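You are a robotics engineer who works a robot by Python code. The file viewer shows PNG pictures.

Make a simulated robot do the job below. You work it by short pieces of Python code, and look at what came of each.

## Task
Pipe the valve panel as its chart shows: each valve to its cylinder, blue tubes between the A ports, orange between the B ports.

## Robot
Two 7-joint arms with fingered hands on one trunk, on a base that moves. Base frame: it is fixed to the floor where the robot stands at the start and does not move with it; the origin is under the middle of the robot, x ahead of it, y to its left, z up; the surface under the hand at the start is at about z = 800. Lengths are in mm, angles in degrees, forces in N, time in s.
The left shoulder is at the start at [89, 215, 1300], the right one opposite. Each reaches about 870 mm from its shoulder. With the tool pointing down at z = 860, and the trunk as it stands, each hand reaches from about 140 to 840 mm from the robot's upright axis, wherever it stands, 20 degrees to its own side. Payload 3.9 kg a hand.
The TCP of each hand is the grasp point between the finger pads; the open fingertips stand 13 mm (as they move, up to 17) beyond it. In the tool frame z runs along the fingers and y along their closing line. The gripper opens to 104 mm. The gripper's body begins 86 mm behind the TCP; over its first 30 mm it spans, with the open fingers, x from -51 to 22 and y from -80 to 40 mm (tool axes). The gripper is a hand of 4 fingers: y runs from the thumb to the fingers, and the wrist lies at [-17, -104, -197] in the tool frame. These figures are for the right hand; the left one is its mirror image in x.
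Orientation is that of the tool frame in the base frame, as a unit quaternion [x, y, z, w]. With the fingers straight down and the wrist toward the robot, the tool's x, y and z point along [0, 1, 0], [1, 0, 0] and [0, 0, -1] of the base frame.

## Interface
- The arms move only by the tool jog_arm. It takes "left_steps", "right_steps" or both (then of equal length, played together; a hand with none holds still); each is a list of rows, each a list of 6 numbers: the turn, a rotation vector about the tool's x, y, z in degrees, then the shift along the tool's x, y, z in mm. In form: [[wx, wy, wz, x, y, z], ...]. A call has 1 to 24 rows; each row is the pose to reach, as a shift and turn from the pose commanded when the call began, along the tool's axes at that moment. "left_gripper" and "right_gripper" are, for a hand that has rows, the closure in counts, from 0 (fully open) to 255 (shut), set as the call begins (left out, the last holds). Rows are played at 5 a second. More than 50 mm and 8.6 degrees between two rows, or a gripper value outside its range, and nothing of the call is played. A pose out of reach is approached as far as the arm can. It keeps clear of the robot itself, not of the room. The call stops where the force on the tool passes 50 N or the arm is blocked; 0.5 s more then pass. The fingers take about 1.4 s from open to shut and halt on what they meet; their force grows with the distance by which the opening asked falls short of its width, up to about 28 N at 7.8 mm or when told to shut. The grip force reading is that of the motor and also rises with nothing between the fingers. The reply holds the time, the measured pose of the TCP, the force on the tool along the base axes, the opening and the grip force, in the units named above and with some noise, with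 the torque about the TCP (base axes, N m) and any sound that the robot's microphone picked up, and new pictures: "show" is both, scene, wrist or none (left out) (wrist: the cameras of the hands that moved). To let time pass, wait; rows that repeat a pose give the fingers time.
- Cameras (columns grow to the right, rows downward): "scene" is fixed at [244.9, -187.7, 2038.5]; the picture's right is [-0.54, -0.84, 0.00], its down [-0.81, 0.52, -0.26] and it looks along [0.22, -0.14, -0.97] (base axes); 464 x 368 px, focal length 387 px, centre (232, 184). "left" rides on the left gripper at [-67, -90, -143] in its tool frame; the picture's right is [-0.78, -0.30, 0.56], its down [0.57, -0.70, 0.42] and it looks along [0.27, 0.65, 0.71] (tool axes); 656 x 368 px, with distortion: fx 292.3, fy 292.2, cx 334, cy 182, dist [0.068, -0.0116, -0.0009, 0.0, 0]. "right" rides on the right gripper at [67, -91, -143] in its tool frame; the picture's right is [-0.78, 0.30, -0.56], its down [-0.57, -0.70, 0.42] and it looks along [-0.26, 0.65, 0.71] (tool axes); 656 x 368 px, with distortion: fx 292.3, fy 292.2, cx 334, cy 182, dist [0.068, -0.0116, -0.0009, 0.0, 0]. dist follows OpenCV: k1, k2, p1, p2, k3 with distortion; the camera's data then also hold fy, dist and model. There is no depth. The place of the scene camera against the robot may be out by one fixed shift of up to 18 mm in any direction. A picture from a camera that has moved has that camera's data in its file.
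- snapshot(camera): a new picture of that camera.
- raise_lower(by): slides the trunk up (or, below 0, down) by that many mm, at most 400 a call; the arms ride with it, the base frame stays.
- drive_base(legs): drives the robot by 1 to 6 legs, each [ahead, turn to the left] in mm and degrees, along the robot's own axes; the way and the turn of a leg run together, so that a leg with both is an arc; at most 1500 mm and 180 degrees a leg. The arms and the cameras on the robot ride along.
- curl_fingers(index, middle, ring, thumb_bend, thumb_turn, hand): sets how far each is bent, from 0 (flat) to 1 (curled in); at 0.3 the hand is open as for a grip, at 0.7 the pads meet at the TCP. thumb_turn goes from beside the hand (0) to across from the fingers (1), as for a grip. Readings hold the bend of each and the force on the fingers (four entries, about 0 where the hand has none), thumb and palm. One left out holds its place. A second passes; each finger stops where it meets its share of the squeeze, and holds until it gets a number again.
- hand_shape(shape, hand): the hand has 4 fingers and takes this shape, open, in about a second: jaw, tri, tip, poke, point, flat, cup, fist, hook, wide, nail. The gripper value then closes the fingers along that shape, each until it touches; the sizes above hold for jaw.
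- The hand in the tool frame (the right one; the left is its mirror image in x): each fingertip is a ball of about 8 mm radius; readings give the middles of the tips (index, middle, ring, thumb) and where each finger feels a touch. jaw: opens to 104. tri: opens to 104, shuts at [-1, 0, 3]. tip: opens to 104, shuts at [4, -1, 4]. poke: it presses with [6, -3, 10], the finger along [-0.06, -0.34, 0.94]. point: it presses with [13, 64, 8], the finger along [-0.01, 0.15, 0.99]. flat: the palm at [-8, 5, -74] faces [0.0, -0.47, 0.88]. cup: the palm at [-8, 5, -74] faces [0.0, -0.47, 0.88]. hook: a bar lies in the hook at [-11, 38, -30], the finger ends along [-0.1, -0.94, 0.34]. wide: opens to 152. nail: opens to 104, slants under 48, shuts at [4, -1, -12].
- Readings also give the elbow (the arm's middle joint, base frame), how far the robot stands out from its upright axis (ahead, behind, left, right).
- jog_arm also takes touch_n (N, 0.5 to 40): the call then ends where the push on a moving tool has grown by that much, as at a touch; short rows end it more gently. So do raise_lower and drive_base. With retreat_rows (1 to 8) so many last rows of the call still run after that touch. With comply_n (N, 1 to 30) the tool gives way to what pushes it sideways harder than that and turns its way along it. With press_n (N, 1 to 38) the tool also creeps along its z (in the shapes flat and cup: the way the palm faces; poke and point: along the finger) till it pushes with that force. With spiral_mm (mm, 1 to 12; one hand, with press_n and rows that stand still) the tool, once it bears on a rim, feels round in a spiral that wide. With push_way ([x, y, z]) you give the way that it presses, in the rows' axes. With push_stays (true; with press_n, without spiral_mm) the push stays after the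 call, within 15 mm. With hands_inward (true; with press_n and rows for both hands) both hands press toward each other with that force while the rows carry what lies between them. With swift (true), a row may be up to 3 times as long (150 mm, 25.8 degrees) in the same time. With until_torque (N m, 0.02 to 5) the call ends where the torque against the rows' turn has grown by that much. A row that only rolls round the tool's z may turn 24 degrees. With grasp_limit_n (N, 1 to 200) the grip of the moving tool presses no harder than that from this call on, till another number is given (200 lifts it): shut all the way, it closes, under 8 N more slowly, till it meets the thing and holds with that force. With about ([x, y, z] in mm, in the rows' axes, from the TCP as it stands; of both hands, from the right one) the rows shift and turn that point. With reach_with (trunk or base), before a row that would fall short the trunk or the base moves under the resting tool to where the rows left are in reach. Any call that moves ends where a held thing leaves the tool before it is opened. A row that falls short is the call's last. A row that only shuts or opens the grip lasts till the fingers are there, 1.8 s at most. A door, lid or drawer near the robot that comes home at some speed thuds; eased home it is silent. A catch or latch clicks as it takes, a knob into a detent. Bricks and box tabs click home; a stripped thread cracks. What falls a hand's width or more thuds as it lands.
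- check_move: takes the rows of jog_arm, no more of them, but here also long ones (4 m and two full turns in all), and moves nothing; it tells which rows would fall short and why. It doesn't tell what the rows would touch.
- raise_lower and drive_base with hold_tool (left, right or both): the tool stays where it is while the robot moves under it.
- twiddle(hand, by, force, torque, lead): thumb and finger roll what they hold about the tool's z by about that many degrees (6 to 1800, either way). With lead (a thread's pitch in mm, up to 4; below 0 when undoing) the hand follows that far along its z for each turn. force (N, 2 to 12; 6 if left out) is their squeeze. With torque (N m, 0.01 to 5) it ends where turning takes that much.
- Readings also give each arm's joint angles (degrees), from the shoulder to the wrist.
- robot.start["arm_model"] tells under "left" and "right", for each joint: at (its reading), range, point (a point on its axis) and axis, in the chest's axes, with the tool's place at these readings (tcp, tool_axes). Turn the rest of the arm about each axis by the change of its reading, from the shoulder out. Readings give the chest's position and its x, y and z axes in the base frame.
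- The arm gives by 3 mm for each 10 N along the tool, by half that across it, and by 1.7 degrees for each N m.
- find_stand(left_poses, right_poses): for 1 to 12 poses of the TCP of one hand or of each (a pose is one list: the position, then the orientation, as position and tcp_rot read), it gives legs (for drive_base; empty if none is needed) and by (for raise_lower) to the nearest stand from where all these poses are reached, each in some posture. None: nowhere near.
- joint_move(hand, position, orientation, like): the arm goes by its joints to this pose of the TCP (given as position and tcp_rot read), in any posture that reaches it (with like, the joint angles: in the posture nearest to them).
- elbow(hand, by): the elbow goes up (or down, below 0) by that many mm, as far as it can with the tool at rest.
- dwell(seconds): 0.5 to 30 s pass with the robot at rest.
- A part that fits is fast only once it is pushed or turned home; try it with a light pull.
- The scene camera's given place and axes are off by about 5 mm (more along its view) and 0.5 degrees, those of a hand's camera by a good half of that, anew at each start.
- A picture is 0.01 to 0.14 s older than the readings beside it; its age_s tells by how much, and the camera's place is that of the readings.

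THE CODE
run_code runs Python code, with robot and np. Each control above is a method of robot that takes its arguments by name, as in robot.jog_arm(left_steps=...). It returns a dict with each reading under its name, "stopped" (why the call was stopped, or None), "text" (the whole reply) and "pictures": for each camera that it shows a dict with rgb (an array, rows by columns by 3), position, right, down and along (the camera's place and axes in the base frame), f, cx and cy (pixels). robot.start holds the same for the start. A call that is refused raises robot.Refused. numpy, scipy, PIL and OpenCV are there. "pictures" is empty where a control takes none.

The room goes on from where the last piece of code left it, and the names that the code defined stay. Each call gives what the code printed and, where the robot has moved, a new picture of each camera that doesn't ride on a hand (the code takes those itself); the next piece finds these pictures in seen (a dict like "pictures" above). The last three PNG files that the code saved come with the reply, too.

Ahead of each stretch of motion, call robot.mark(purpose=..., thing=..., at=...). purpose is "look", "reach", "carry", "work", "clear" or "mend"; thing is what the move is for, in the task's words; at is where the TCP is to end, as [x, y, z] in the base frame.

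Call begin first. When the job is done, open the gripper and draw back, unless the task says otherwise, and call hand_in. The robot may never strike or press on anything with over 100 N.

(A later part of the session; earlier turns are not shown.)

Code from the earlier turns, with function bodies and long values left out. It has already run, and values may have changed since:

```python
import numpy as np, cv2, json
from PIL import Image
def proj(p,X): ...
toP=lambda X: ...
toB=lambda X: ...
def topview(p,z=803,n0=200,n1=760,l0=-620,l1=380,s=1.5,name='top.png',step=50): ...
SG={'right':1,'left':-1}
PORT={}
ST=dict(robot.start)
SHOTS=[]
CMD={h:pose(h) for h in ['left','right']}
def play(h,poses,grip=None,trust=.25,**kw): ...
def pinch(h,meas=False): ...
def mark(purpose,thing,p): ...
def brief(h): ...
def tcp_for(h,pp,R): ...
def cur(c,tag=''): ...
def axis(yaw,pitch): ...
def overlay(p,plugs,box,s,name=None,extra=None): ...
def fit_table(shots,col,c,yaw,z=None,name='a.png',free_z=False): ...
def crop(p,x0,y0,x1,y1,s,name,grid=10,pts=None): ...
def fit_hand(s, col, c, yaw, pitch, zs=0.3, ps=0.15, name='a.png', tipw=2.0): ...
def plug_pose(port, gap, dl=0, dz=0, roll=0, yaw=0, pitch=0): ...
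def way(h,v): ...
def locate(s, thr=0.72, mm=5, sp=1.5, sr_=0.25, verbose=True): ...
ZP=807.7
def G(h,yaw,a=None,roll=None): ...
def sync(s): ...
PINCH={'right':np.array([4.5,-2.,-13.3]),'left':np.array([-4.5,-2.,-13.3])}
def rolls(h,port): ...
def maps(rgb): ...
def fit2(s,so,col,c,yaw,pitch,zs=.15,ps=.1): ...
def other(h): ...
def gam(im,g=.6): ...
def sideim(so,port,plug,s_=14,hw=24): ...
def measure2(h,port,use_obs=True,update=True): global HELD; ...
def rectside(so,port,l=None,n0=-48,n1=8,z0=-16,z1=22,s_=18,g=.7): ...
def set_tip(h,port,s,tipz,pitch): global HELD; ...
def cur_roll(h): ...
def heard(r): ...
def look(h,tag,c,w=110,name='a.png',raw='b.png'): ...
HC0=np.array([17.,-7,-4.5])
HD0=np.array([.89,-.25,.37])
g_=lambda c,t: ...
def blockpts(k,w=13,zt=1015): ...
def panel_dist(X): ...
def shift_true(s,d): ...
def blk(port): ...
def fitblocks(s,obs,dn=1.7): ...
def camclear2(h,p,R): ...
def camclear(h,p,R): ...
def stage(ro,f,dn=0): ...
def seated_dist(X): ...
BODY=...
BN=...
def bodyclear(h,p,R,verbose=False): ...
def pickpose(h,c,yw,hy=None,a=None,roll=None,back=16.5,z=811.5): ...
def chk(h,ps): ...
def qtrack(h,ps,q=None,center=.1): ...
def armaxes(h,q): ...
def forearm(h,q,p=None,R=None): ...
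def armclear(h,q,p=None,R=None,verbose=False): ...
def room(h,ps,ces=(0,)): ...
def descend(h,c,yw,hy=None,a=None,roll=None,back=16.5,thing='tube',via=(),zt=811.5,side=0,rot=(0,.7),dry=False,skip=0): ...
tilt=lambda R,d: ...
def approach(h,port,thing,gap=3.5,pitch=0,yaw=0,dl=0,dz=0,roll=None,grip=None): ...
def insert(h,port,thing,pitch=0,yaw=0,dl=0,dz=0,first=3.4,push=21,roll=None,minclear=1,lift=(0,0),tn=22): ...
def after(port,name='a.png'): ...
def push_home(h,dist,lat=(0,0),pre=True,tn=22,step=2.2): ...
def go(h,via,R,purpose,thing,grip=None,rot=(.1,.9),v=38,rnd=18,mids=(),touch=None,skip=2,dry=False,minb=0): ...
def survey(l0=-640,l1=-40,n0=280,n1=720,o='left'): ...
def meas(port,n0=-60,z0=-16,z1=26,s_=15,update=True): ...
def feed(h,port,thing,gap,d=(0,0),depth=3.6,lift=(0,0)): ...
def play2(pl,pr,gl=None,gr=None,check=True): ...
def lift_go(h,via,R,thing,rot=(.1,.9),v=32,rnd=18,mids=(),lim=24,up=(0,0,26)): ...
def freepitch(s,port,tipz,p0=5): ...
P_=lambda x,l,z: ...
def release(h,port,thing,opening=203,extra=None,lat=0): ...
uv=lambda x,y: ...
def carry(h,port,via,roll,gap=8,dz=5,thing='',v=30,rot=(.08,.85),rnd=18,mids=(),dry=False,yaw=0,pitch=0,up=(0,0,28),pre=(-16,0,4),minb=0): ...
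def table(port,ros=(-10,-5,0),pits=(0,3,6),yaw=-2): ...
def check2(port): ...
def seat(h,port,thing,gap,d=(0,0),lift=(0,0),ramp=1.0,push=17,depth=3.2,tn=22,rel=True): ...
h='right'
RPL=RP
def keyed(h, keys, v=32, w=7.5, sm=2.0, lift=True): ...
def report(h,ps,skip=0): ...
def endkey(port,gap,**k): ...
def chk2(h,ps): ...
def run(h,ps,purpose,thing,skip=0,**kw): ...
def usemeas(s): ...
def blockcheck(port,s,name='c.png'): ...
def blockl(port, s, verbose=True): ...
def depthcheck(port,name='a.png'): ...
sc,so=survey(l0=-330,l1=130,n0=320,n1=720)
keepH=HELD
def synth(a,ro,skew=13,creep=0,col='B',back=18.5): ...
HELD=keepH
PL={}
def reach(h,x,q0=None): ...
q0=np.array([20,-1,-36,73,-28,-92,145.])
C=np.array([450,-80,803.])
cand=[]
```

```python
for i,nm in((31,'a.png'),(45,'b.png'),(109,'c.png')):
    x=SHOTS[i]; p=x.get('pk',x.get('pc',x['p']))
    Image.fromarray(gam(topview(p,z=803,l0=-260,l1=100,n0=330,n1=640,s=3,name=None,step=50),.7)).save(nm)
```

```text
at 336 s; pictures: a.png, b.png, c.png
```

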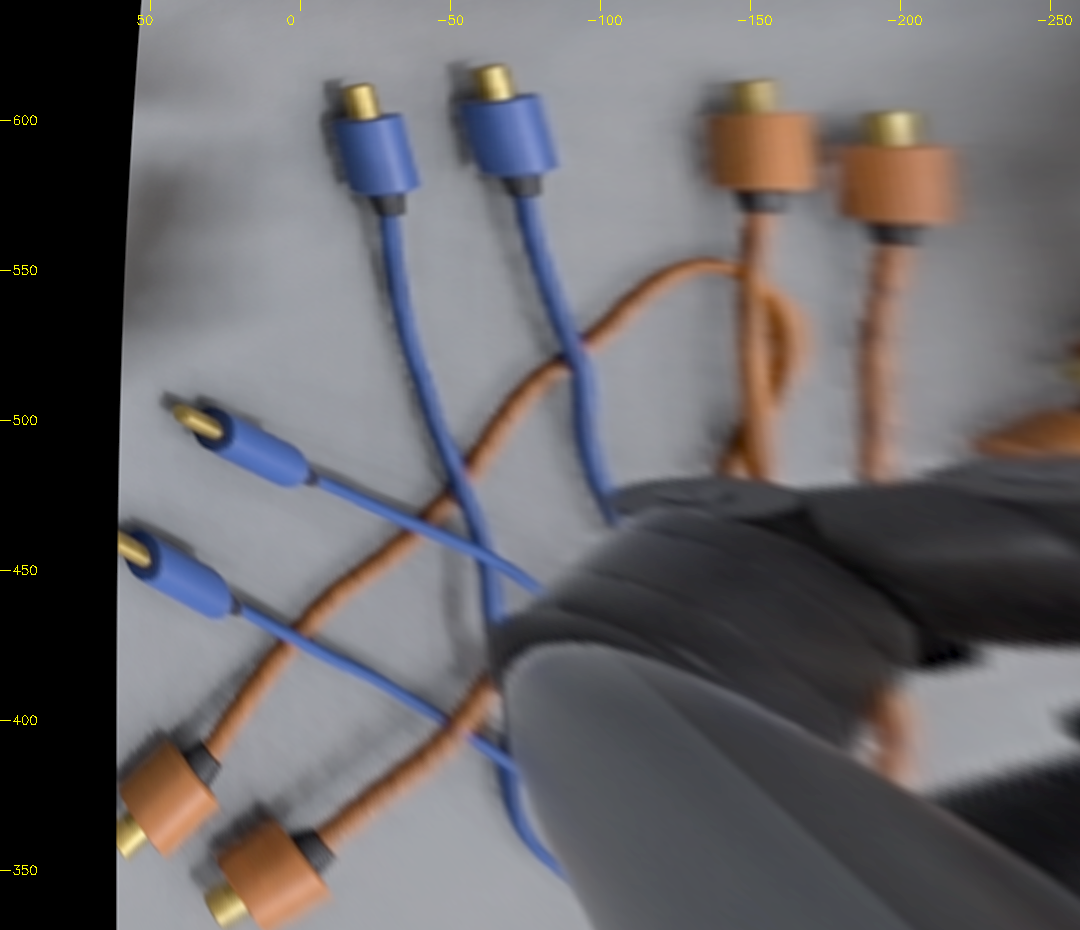

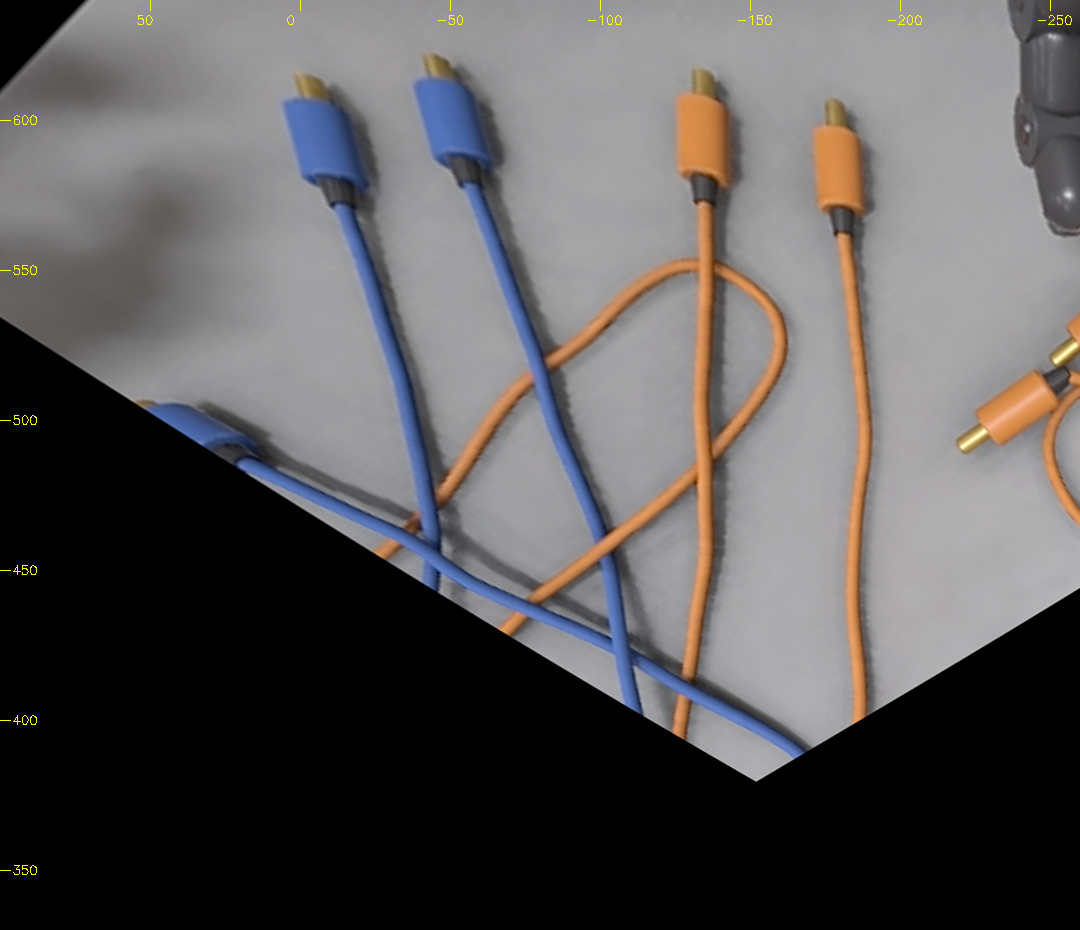

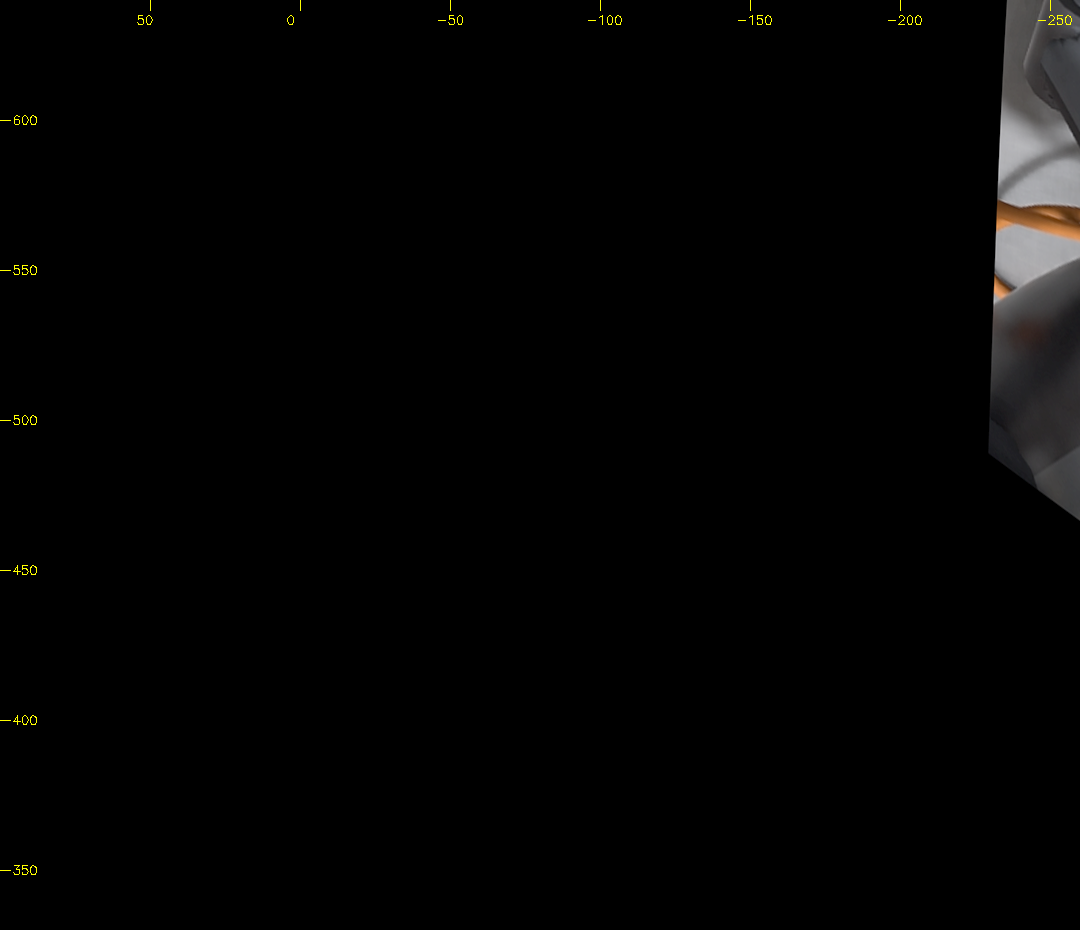

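```python
def lows(h,p,R,zmax=14):
    X=p+(BODY[:,:3]*[SG[h],1,1])@R.T; z=X[:,2]-BODY[:,3]-800.6
    return [(BN[i],X[i,:2].round().astype(int).tolist(),int(BODY[i,3]),round(z[i],1)) for i in range(len(X)) if z[i]<zmax]
for k,hy in(('B3a',14),('B3a',30),('B3a',0),('B3b',53)):
    for a,ro in((27,11),(27,4),(24,8)):
        print(k,hy,a,ro,lows(h,*pickpose(h,*PL[k],hy,a,ro,z=811)))
Image.fromarray(gam(topview(sc['p'],z=803,l0=-240,l1=100,n0=340,n1=640,s=3.2,name=None,step=20),.8)).save('a.png')
```

```text
B3a 14 27 11 [('thIP', [462, 40], 10, np.float64(11.5)), ('thD', [466, 33], 8, np.float64(7.4)), ('iDIP', [484, -10], 8, np.float64(5.9)), ('mPIP', [463, -24], 10, np.float64(4.2)), ('mDIP', [456, 1], 9, np.float64(12.1)), ('rPIP', [442, -24], 10, np.float64(-2.2)), ('rDIP', [436, -3], 9, np.float64(5.4))]
B3a 14 27 4 [('thIP', [462, 41], 10, np.float64(8.1)), ('thD', [466, 33], 8, np.float64(5.0)), ('iDIP', [483, -9], 8, np.float64(9.0)), ('mPIP', [463, -24], 10, np.float64(8.5)), ('mDIP', [456, 2], 9, np.float64(13.2)), ('rPIP', [442, -24], 10, np.float64(1.5)), ('rDIP', [436, -2], 9, np.float64(6.3))]
B3a 14 24 8 [('thIP', [463, 41], 10, np.float64(10.5)), ('thD', [466, 33], 8, np.float64(6.7)), ('iDIP', [484, -10], 8, np.float64(7.2)), ('mPIP', [464, -24], 10, np.float64(7.2)), ('mDIP', [456, 1], 9, np.float64(13.8)), ('rPIP', [442, -25], 10, np.float64(1.7)), ('rDIP', [437, -3], 9, np.float64(8.1))]
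B3a 30 27 11 [('thIP', [456, 35], 10, np.float64(11.5)), ('thD', [462, 29], 8, np.float64(7.4)), ('iDIP', [490, -7], 8, np.float64(5.9)), ('mPIP', [475, -27], 10, np.float64(4.2)), ('mDIP', [461, -4], 9, np.float64(12.1)), ('rPIP', [454, -32], 10, np.float64(-2.2)), ('rDIP', [443, -13], 9, np.float64(5.4))]
B3a 30 27 4 [('thIP', [456, 36], 10, np.float64(8.1)), ('thD', [462, 30], 8, np.float64(5.0)), ('iDIP', [490, -6], 8, np.float64(9.0)), ('mPIP', [474, -26], 10, np.float64(8.5)), ('mDIP', [460, -3], 9, np.float64(13.2)), ('rPIP', [454, -33], 10, np.float64(1.5)), ('rDIP', [442, -13], 9, np.float64(6.3))]
B3a 30 24 8 [('thIP', [456, 36], 10, np.float64(10.5)), ('thD', [462, 30], 8, np.float64(6.7)), ('iDIP', [491, -7], 8, np.float64(7.2)), ('mPIP', [475, -26], 10, np.float64(7.2)), ('mDIP', [461, -4], 9, np.float64(13.8)), ('rPIP', [454, -33], 10, np.float64(1.7)), ('rDIP', [443, -13], 9, np.float64(8.1))]
B3a 0 27 11 [('thIP', [469, 43], 10, np.float64(11.5)), ('thD', [471, 35], 8, np.float64(7.4)), ('iDIP', [477, -11], 8, np.float64(5.9)), ('mPIP', [454, -20], 10, np.float64(4.2)), ('mDIP', [453, 6], 9, np.float64(12.1)), ('rPIP', [433, -15], 10, np.float64(-2.2)), ('rDIP', [433, 8], 9, np.float64(5.4))]
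B3a 0 27 4 [('thIP', [469, 44], 10, np.float64(8.1)), ('thD', [471, 35], 8, np.float64(5.0)), ('iDIP', [477, -10], 8, np.float64(9.0)), ('mPIP', [454, -19], 10, np.float64(8.5)), ('mDIP', [453, 8], 9, np.float64(13.2)), ('rPIP', [433, -15], 10, np.float64(1.5)), ('rDIP', [433, 8], 9, np.float64(6.3))]
B3a 0 24 8 [('thIP', [469, 43], 10, np.float64(10.5)), ('thD', [471, 35], 8, np.float64(6.7)), ('iDIP', [478, -11], 8, np.float64(7.2)), ('mPIP', [454, -20], 10, np.float64(7.2)), ('mDIP', [454, 7], 9, np.float64(13.8)), ('rPIP', [433, -15], 10, np.float64(1.7)), ('rDIP', [433, 7], 9, np.float64(8.1))]
B3b 53 27 11 [('thIP', [408, 28], 10, np.float64(11.5)), ('thD', [416, 25], 8, np.float64(7.4)), ('iDIP', [456, 2], 8, np.float64(5.9)), ('mPIP', [449, -22], 10, np.float64(4.2)), ('mDIP', [428, -7], 9, np.float64(12.1)), ('rPIP', [432, -36], 10, np.float64(-2.2)), ('rDIP', [415, -22], 9, np.float64(5.4))]
B3b 53 27 4 [('thIP', [407, 28], 10, np.float64(8.1)), ('thD', [415, 25], 8, np.float64(5.0)), ('iDIP', [455, 2], 8, np.float64(9.0)), ('mPIP', [449, -22], 10, np.float64(8.5)), ('mDIP', [427, -6], 9, np.float64(13.2)), ('rPIP', [432, -36], 10, np.float64(1.5)), ('rDIP', [414, -22], 9, np.float64(6.3))]
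B3b 53 24 8 [('thIP', [408, 28], 10, np.float64(10.5)), ('thD', [416, 25], 8, np.float64(6.7)), ('iDIP', [456, 3], 8, np.float64(7.2)), ('mPIP', [450, -22], 10, np.float64(7.2)), ('mDIP', [428, -6], 9, np.float64(13.8)), ('rPIP', [433, -36], 10, np.float64(1.7)), ('rDIP', [415, -22], 9, np.float64(8.1))]
at 336 s; pictures: a.png
```

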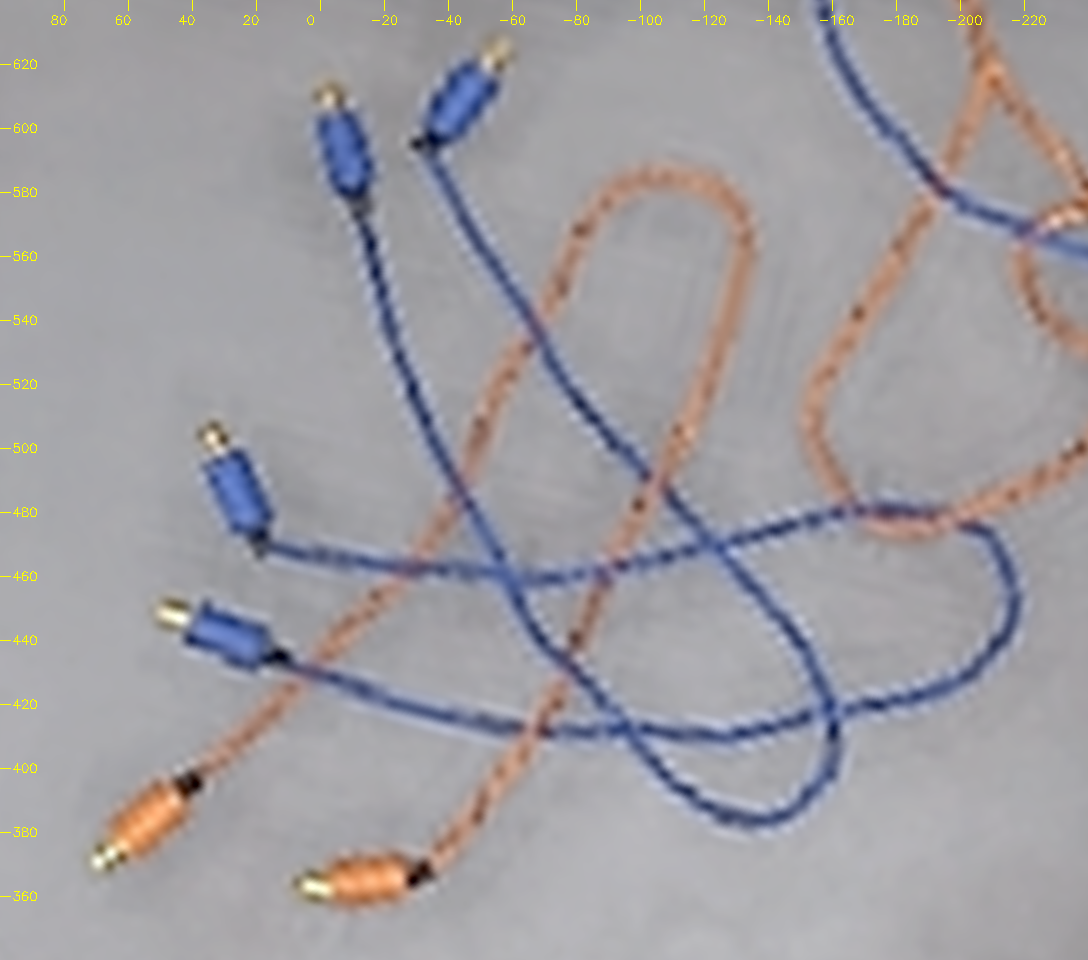

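```python
cB,yB=np.array([492.5,27,ZP]),27
x=pickpose(h,cB,yB,15,27,7); g_p=x[0]+x[1]@PINCH[h]; g=pinch(h); R0=CMD[h][1]
for n1,a1 in((520,38),(540,42),(555,45)):
    keys=[(g+[-14,0,17],R0),([590,-405,1012],G(h,-14,30,25)),([n1,-280,990],G(h,-5,a1,12)),([n1-25,-90,930],G(h,8,a1-4,8)),(g_p+[0,-8,65],G(h,14,29,7)),(g_p+[0,0,40],x[1])]
    ps=keyed(h,keys,v=46,w=8)
    if report(h,ps,2): break
r=run(h,ps,'reach','blue tube for V4 - CLAMP',skip=2,grip=200)
if r:
    s=look(h,'B3a',[470,10],w=100,name='b.png',raw='c.png')
    cB,yB=fit_table([s],'B',cB,yB); print(cB,yB)
```

```text
16 rows every row is in reach | cam 28 arm 61 body 32 j6 -108 j2 -8
16 rows every row is in reach | cam 28 arm 61 body 32 j6 -108 j2 -8
right t 339.9 pinch [475.2  20.8 852.3] cmd [477.8  19.5 851.5] F [-0.8 -0.2 -0.2] w 22.1 gf 0.1 ff [0.0, 0.0, 0.1, 0.1, 0.0, 0.0] q [  5  -1 -64  87 -36 -96 142] el [ 137. -192. 1000.] chest z 1287.7
   tips [9.7, 17.7, -11.6] [0.3, -20.3, -13.7] stopped: None {} {}
locate [-0.21  2.08 -0.26 -0.25  0.02  0.29] {'V1A': (0.95, [-0.0, -0.3]), 'V1B': (0.97, [0.1, -0.0]), 'V2A': (0.96, [-0.0, 0.3])}
[495.3   25.12 807.7 ] 25.907456846299773
at 340 s; pictures: scene, c.png, b.png, a.png
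```

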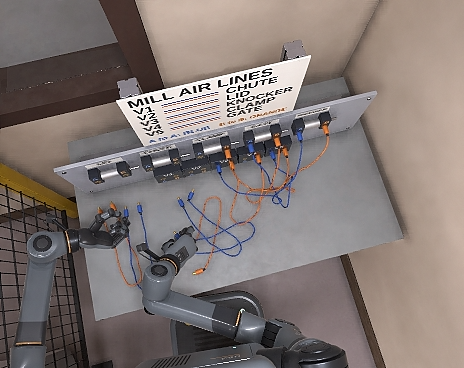

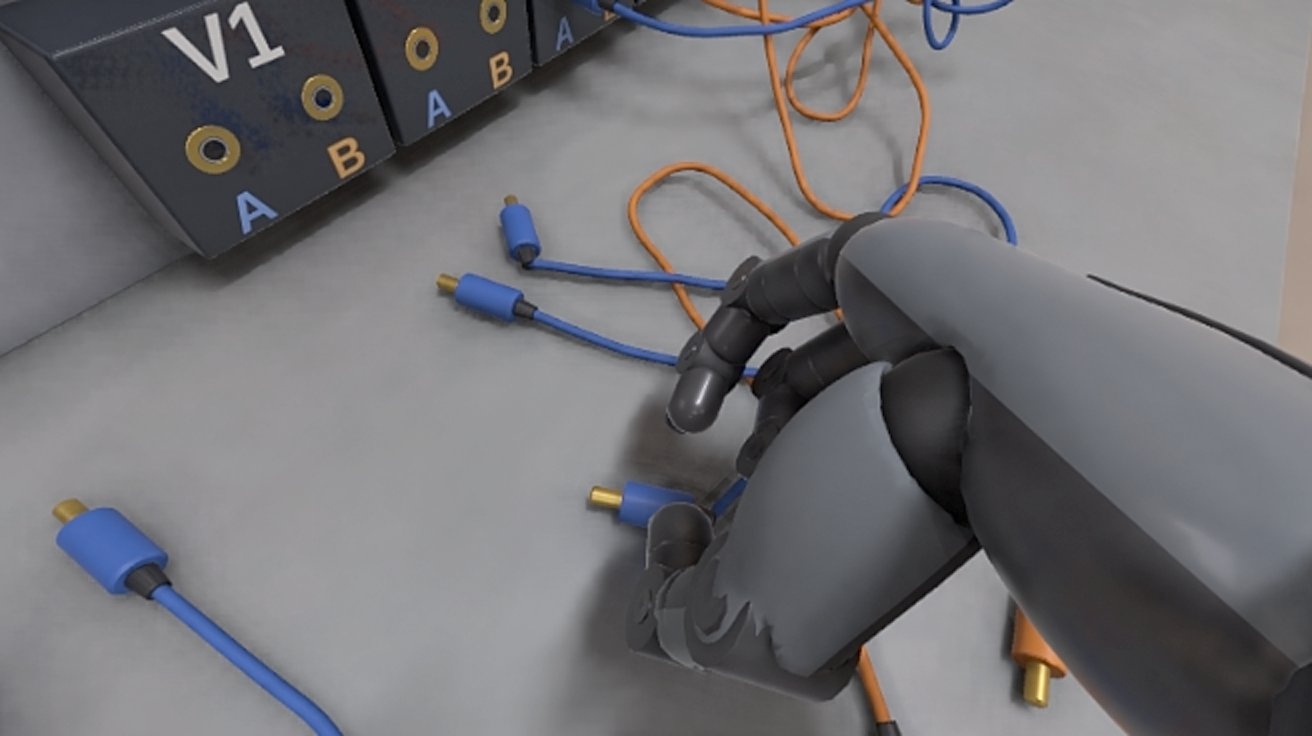

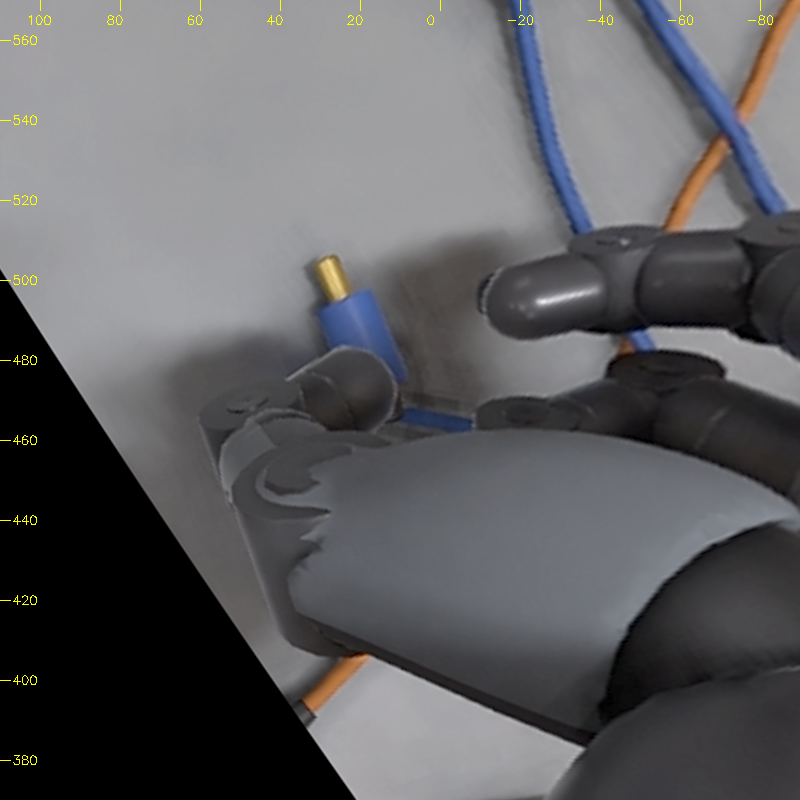

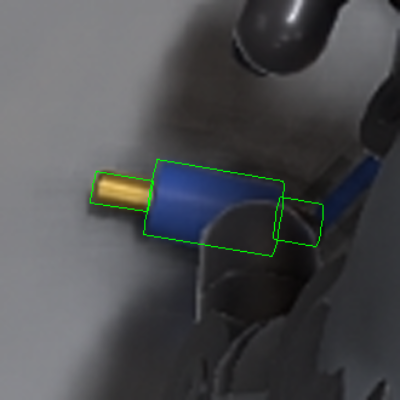

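```python
sync(s)
ok=descend(h,cB,yB,hy=14,a=27,roll=7,back=16.5,thing='blue tube for V4 - CLAMP')
s=cur(h,'down'); locate(s); Image.fromarray(gam(crop(s['p'],250,150,410,310,5,None))).save('b.png'); print(s['true'][0]+s['true'][1]@PINCH[h])
```

```text
every row is in reach arm [61 61 61 61 61 61 61 61] body [53, 53, 53, 53, 53, 53, 53, 53]
STOP/short: stopped in row 4 (right hand): the force on the tool changed by as much as was asked; the commanded pose now lies on the row's line, as far along as the tool got [-0.8 -1.   4.3]
right t 342.2 pinch [479.6  16.9 813.3] cmd [479.6  16.9 813.3] F [-0.2 -0.5  1.5] w 22.2 gf 0.1 ff [0.0, 0.0, 0.1, 0.0, 0.0, 0.0] q [  5  -2 -63  81 -36 -91 146] el [ 134. -192. 1004.] chest z 1287.7
   tips [9.7, 17.7, -11.6] [0.3, -20.3, -13.7] stopped: stopped in row 4 (right hand): the force on the tool changed by as much as was asked; the commanded pose now lies on the row's line, as far along as the tool got {'stopped in row 4 (right hand)': "the force on the tool changed by as much as was asked; the commanded pose now lies on the row's line, as far along as the tool got"} {}
locate [-0.25  0.45 -0.76 -0.01  0.06  0.04] {'V1A': (0.97, [0.0, -0.0])}
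[479.32  17.39 812.56]
at 342 s; pictures: scene, b.png
```

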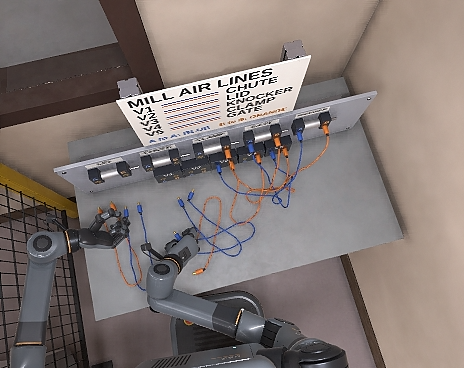

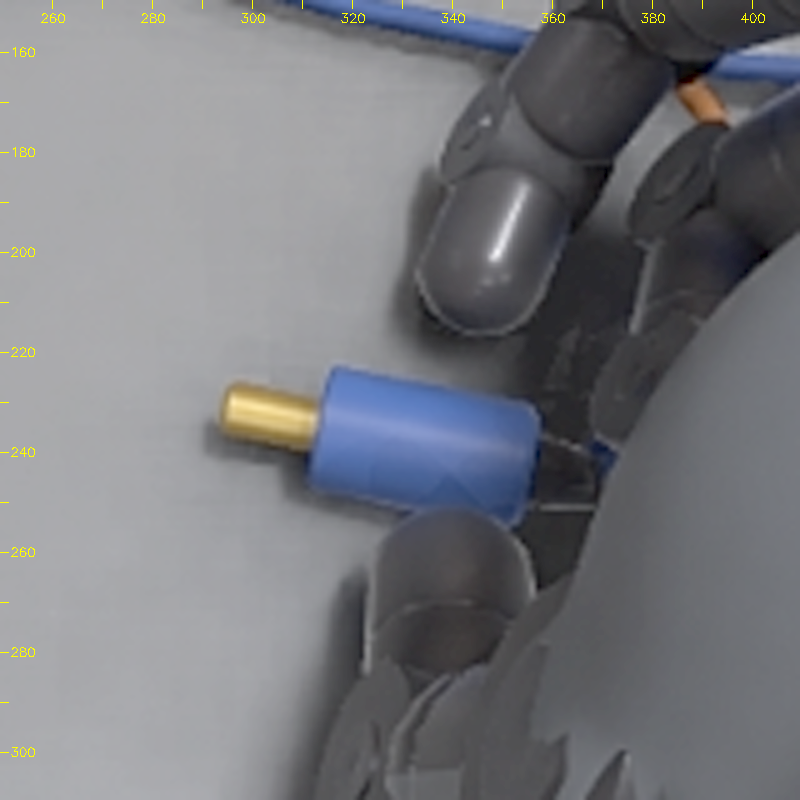

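```python
def clamp2(h,col,lim=23,pn=3,name='a.png'):
    global HELD
    r=play(h,[CMD[h]],grip=255,grasp_limit_n=lim,press_n=pn,push_way=way(h,[0,0,-1])); brief(h)
    s=cur(h,'held'); locate(s); pt,Rt=s['true']
    c0=pt+Rt@(HC0*[SG[h],1,1]); y0=np.degrees(np.arctan2(*(Rt@(HD0*[SG[h],1,1]))[1::-1]))
    c1,y1,p1=fit_hand(s,col,np.r_[c0[:2],ZP],y0,0,zs=3,ps=3,name=name)
    HELD=dict(c=Rt.T@(c1-pt),A=Rt.T@axis(y1,0),col=col); np.set_printoptions(precision=2)
    print('held: pinch z',(pt+Rt@PINCH[h])[2].round(1),'d',HELD['A'][:,0],'pinch in plug axes',HELD['A'].T@(PINCH[h]-HELD['c']),'touch',[(HELD['A'].T@(np.array(t)-HELD['c'])).round(1).tolist() for t in ST[h+'_touch'] if t])
    sync(s); return s
s=clamp2(h,'B',pn=4.5)
for r_ in(-4,0,2,4,7): 
    for pit in(-3,-6): print(r_,pit,end=' '); bodyclear(h,*plug_pose('V4A',-15,roll=r_,yaw=-2,pitch=pit),True)
```

```text
right t 343.9 pinch [479.8  16.9 813.4] cmd [479.8  16.9 813.4] F [ 0.1 -1.6  5.3] w 6.1 gf 22.1 ff [18.0, 0.1, 0.0, 0.1, 17.2, 0.0] q [  5  -2 -63  80 -36 -91 146] el [ 134. -192. 1004.] chest z 1287.8
   tips [7.9, 8.5, -10.7] [-0.1, -14.5, -13.3] stopped: None {} {'right_touch': [[3.3, 4.7, -4.9], None, None, [3.2, -9.3, -6.7]]}
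locate [-0.17  0.34 -0.52 -0.01  0.04  0.03] {'V1A': (0.96, [0.0, -0.0])}
held: pinch z 812.9 d [ 0.86 -0.19  0.47] pinch in plug axes [-15.92  -1.62   5.2 ] touch [[-14.3, -7.8, -3.5], [-12.5, 5.9, -0.4]]
-4 -3 plugs palm2 3 | panel thIP 3 | bench rPIP 57 | cam-plugs 31 cam-panel 1 wrist [ 582. -134. 1024.]
-4 -6 plugs palm2 -3 | panel thIP 2 | bench thD 58 | cam-plugs 33 cam-panel -3 wrist [ 591. -134. 1029.]
0 -3 plugs iDIP 4 | panel thIP 3 | bench rPIP 55 | cam-plugs 31 cam-panel 1 wrist [ 582. -145. 1032.]
0 -6 plugs palm2 -1 | panel thIP 2 | bench rPIP 58 | cam-plugs 32 cam-panel -3 wrist [ 591. -146. 1036.]
2 -3 plugs iDIP 3 | panel thIP 3 | bench rPIP 54 | cam-plugs 31 cam-panel 2 wrist [ 582. -151. 1035.]
2 -6 plugs palm2 0 | panel thIP 2 | bench rPIP 57 | cam-plugs 33 cam-panel -3 wrist [ 591. -152. 1040.]
4 -3 plugs iDIP 2 | panel thIP 3 | bench rPIP 53 | cam-plugs 32 cam-panel 0 wrist [ 582. -157. 1038.]
4 -6 plugs cuff 2 | panel thIP 2 | bench rPIP 57 | cam-plugs 34 cam-panel -3 wrist [ 591. -158. 1043.]
7 -3 plugs iDIP 1 | panel thIP 3 | bench rPIP 52 | cam-plugs 35 cam-panel 4 wrist [ 582. -167. 1043.]
7 -6 plugs iDIP 2 | panel thIP 2 | bench rPIP 55 | cam-plugs 37 cam-panel -3 wrist [ 592. -167. 1047.]
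at 344 s; pictures: scene, a.png
```

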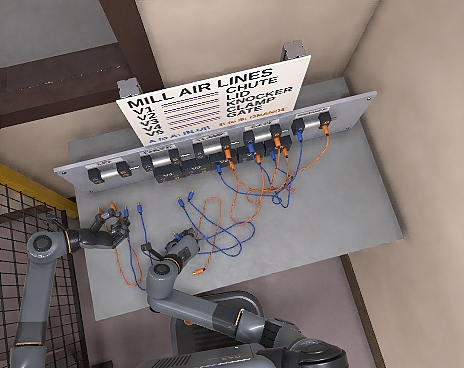

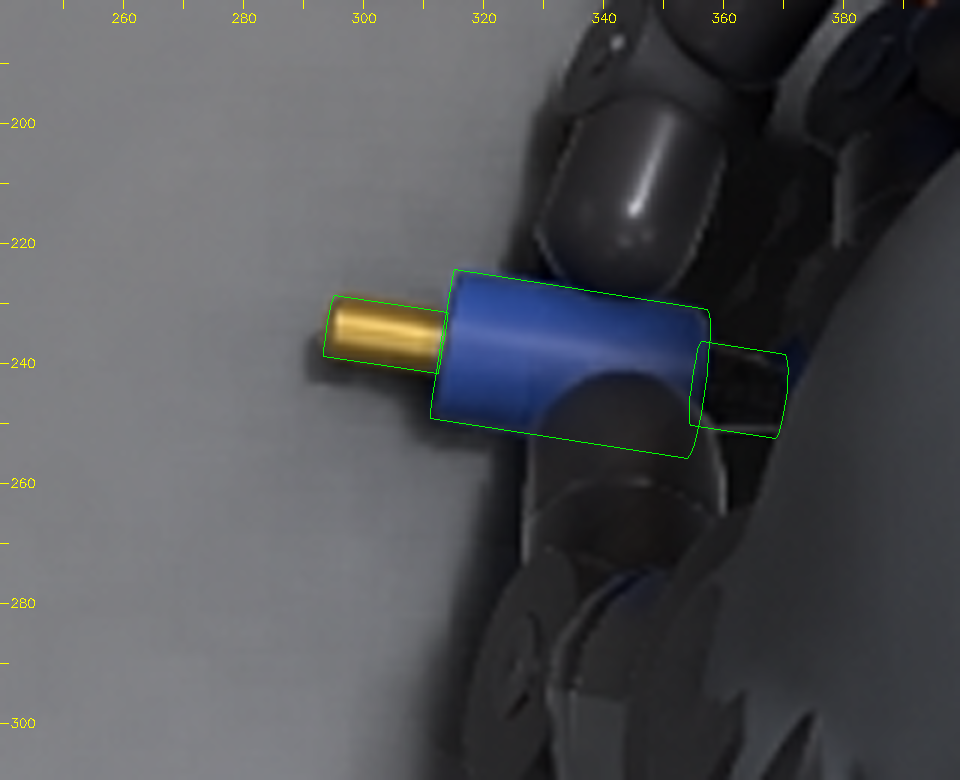

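```python
g=pinch(h); R0=CMD[h][1]; E=endkey('V4A',11,dz=1,roll=2,yaw=-2,pitch=-3)
keys=[(g+[0,0,16],R0),([488,-20,862],RPL(20,3,2)),([505,-150,905],RPL(6,6,3)),([540,-245,905],RPL(0,5,2)),([595,-250,885],RPL(-2,0,2)),E]
ps=keyed(h,keys,v=28); print(len(ps)); ok=report(h,ps)
def carry2(h,ps,thing,lim=24,k=3):
    mark('carry',thing,ps[-1][0]); r=play(h,ps[:k],grip=255,grasp_limit_n=lim,trust=0); ff=ST[h+'_finger force'] if h+'_finger force' in ST else None; brief(h)
    if r['stopped'] or sum(t is not None for t in ST.get(h+'_touch',[]))<2: print('LOST?'); return None
    r=play(h,ps[k:],trust=0); brief(h); return r
if ok:
    r=carry2(h,ps,'blue tube to V4 A')
    if r and not r['stopped']: s,so=meas('V4A')
```

```text
17
17 rows every row is in reach | cam 9 arm 61 body 11 j6 -98 j2 -2
right t 345.4 pinch [484.8 -11.9 849.8] cmd [485.8 -11.3 852.4] F [-0.7  0.9 -0.2] w 4.8 gf 10.4 ff [10.6, 0.1, 0.1, 0.0, 10.7, 0.1] q [  2   0 -60  90 -36 -94 144] el [ 126. -204. 1000.] chest z 1287.7
   tips [7.9, 8.5, -10.7] [-0.8, -13.4, -12.9] stopped: None {} {'right_touch': [[2.8, 3.5, -4.7], None, None, [2.5, -8.8, -6.7]]}
right t 348.6 pinch [ 626.9 -252.3  861.6] cmd [ 629.  -249.4  865.9] F [ 0.5  0.1 -0.3] w 3.0 gf 10.6 ff [12.3, 0.0, 0.1, 0.0, 12.3, 0.0] q [ 20   7 -29  76 -20 -94 138] el [ 222. -248. 1028.] chest z 1287.8
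   tips [8.2, 8.0, -10.2] [-0.8, -13.4, -12.9] stopped: None {} {'right_touch': [[3.0, 4.0, -4.1], None, None, [3.0, -8.4, -4.6]]}
locate [-2.78  0.04 -0.33 -0.   -0.    0.  ] {'V4A': (0.81, [-0.1, -0.0])}
obs [ 0.72 -1.14  2.55  0.27  0.02 -0.25] 8
slip [-0.08 -0.28 -1.81] 0.5 -0.4 | yaw -1.5 pitch -3.4 tip-port [-13.84   0.24  -0.65]
at 349 s; pictures: scene, a.png, b.png
```

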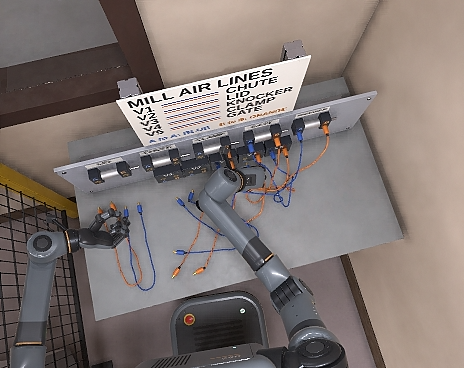

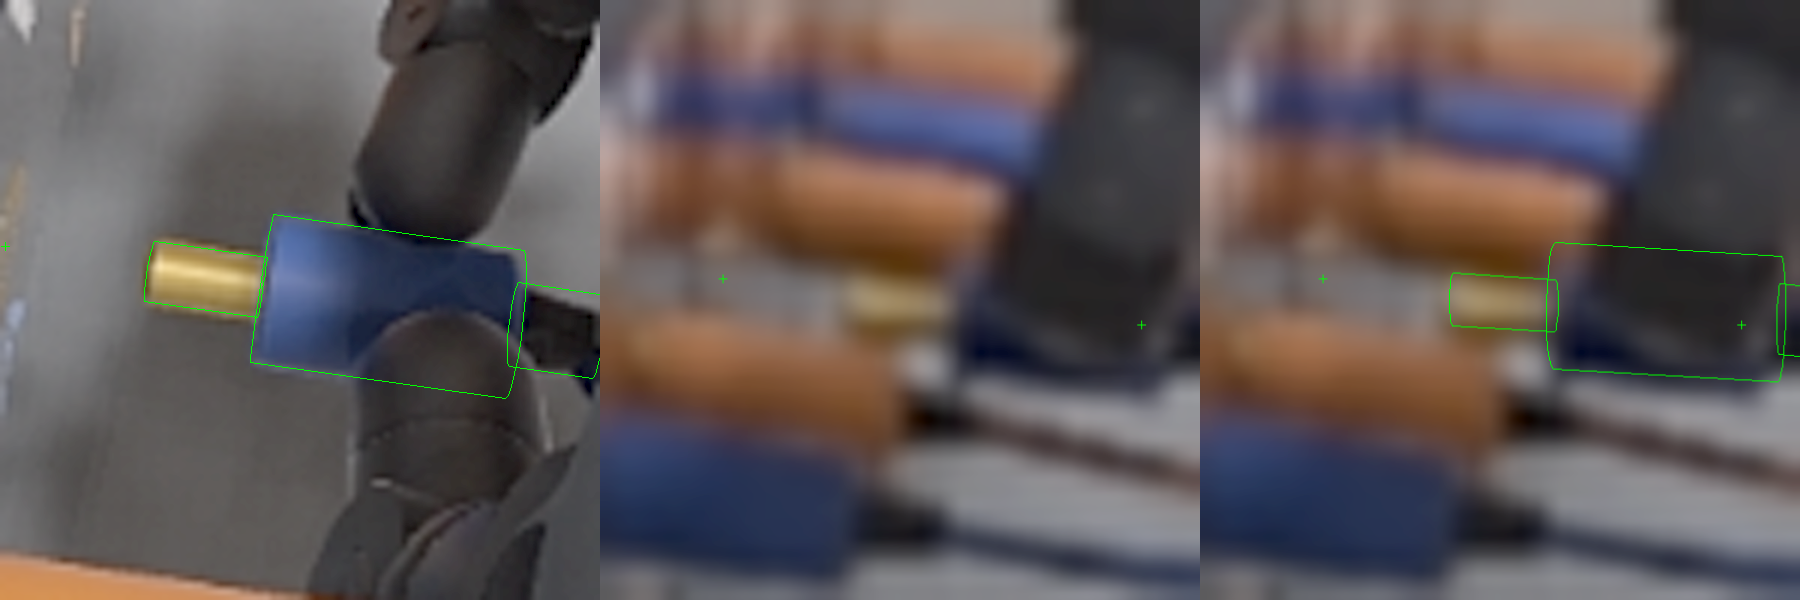

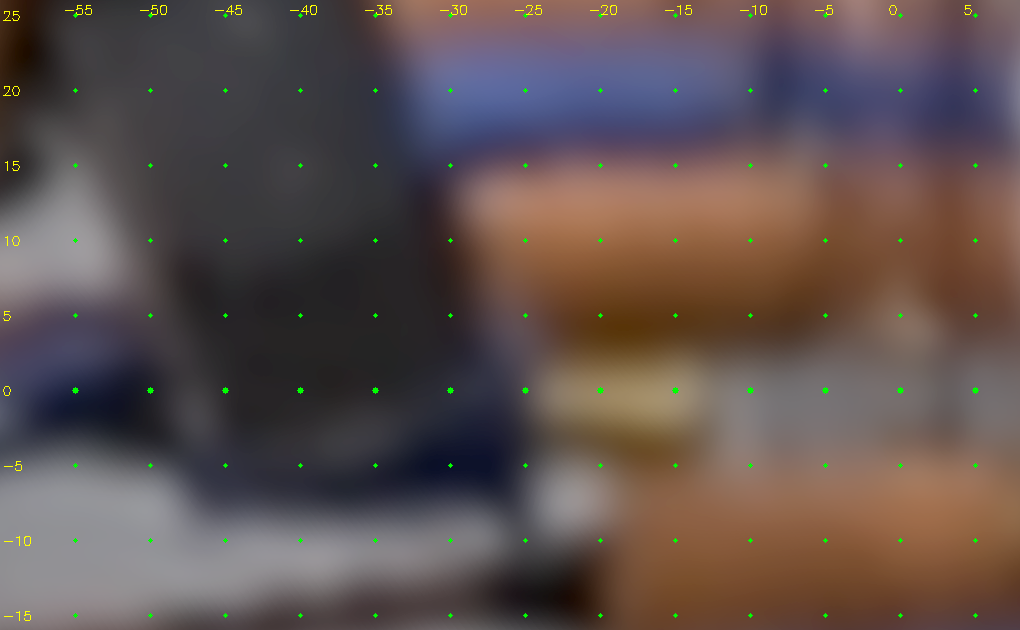

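```python
pm=toP(s['pos']); s['cmd']=(.6*pm+.4*s['cmd'][0],s['cmd'][1]); locate(s); print(s['true'][0]+s['true'][1]@PINCH[h])
pi=freepitch(s,'V4A',-.4,2)
set_tip(h,'V4A',s,-.4,1.7)
for r_ in(-2,0,2,5,7): 
    for pit in(0,2): print(r_,pit,end=' '); bodyclear(h,*plug_pose('V4A',-16,roll=r_,yaw=-2,pitch=pit),True)
Image.fromarray(gam(cv2.resize(s['p']['rgb'],None,fx=2,fy=2,interpolation=cv2.INTER_CUBIC),.75)).save('c.png')
```

```text
locate [-1.17  0.68 -0.39 -0.    0.    0.01] {'V4A': (0.8, [-0.0, -0.0])}
[ 626.51 -250.49  862.93]
free pitch -2.4 yaw -0.8 tip [-13.44   0.24  -0.43]
tip-port [-13.22   0.14  -0.4 ] yaw -0.2 pitch 1.7 pinch in plug axes [-15.8  -1.6   6.4] d [ 0.89 -0.23  0.4 ]
-2 0 plugs palm2 -2 | panel thIP 1 | bench rPIP 58 | cam-plugs 32 cam-panel -2 wrist [ 592. -137. 1031.]
-2 2 plugs palm2 1 | panel thIP 1 | bench rPIP 56 | cam-plugs 31 cam-panel 3 wrist [ 586. -137. 1028.]
0 0 plugs palm2 -1 | panel thIP 1 | bench rPIP 57 | cam-plugs 32 cam-panel -2 wrist [ 591. -143. 1034.]
0 2 plugs palm2 2 | panel thIP 1 | bench rPIP 55 | cam-plugs 31 cam-panel 1 wrist [ 585. -143. 1031.]
2 0 plugs palm2 0 | panel thIP 1 | bench rPIP 56 | cam-plugs 33 cam-panel -2 wrist [ 591. -149. 1038.]
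2 2 plugs iDIP 4 | panel thIP 1 | bench rPIP 54 | cam-plugs 32 cam-panel 1 wrist [ 585. -149. 1035.]
5 0 plugs cuff 2 | panel thIP 1 | bench rPIP 55 | cam-plugs 35 cam-panel -1 wrist [ 591. -159. 1043.]
5 2 plugs iDIP 2 | panel thIP 1 | bench rPIP 53 | cam-plugs 34 cam-panel 2 wrist [ 584. -158. 1040.]
7 0 plugs iDIP 2 | panel thIP 1 | bench rPIP 54 | cam-plugs 37 cam-panel -1 wrist [ 591. -165. 1046.]
7 2 plugs iDIP 1 | panel thIP 1 | bench rPIP 52 | cam-plugs 36 cam-panel 4 wrist [ 584. -165. 1043.]
at 349 s; pictures: c.png
```

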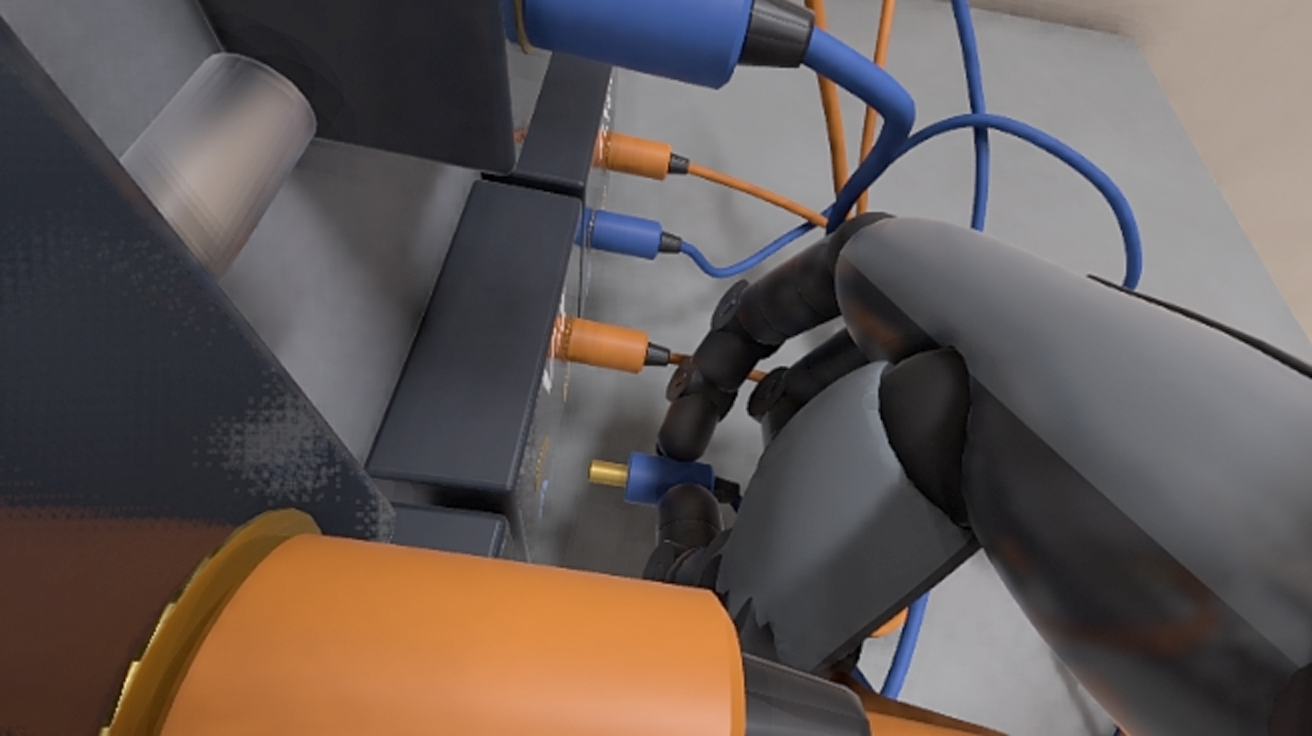

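```python
approach(h,'V4A','blue tube to V4 A',gap=4.5,pitch=1.7,yaw=-2,dl=-.2,dz=-.2,roll=5)
def check3(port):
    s=cur(h,'at '+port); pm=toP(s['pos']); s['cmd']=(.6*pm+.4*s['cmd'][0],s['cmd'][1]); locate(s); pt,Rt=s['true']; A=Rt@HELD['A']; P=PORT[port]
    c,y,pi=fit2(s,None,HELD['col'],pt+Rt@HELD['c'],np.degrees(np.arctan2(A[1,0],A[0,0])),np.degrees(np.arcsin(A[2,0])),zs=5,ps=5); tip=c+11*axis(y,pi)[:,0]
    print('hand cam: tip-port',(tip-P).round(2),'yaw %.1f'%y,'cam-port',(toP(s['pk']['position'])-P).round()); freepitch(s,port,0)
    X=np.vstack([P+[0,8.2,0],P+[0,-8.2,0],P]+([P+[1.7,13.9,36.1],P+[1.7,-13.9,36.1]] if port[0]!='V' else []))
    u=int(proj(s['pk'],toB(P))[0])
    Image.fromarray(gam(overlay(s['pk'],[(c,y,pi)],[u-30,168,u+90,268],9,None,extra=proj(s['pk'],toB(X))))).save('a.png')
    so=cur(other(h),'obs '+port); locate(so,thr=.75,verbose=False); Image.fromarray(rectside(so,port,n0=-46,n1=8,z0=-16,z1=20,s_=18)).save('b.png')
    if port[0]!='V': Image.fromarray(blockl(port,s)).save('c.png')
    return s,so
s,so=check3('V4A')
```

```text
right t 349.3 pinch [ 637.3 -251.   863.3] cmd [ 635.2 -250.1  862.9] F [-0.3 -0.2  0.8] w 2.5 gf 11.1 ff [11.1, 0.1, 0.0, 0.0, 10.9, 0.0] q [ 22   6 -27  75 -18 -93 138] el [ 233. -243. 1030.] chest z 1287.0
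   tips [8.2, 8.0, -10.2] [-0.4, -13.6, -12.3] stopped: None {} {'right_touch': [[3.0, 4.1, -4.7], None, None, [3.5, -9.4, -4.8]]}
locate [0. 0. 0. 0. 0. 0.] {}
hand cam: tip-port [-2.95 -0.21 -0.07] yaw -2.6 cam-port [ -6.  52. 162.]
free pitch -4.8 yaw -3.9 tip [-3.43 -0.23 -0.5 ]
at 349 s; pictures: scene, a.png, b.png
```

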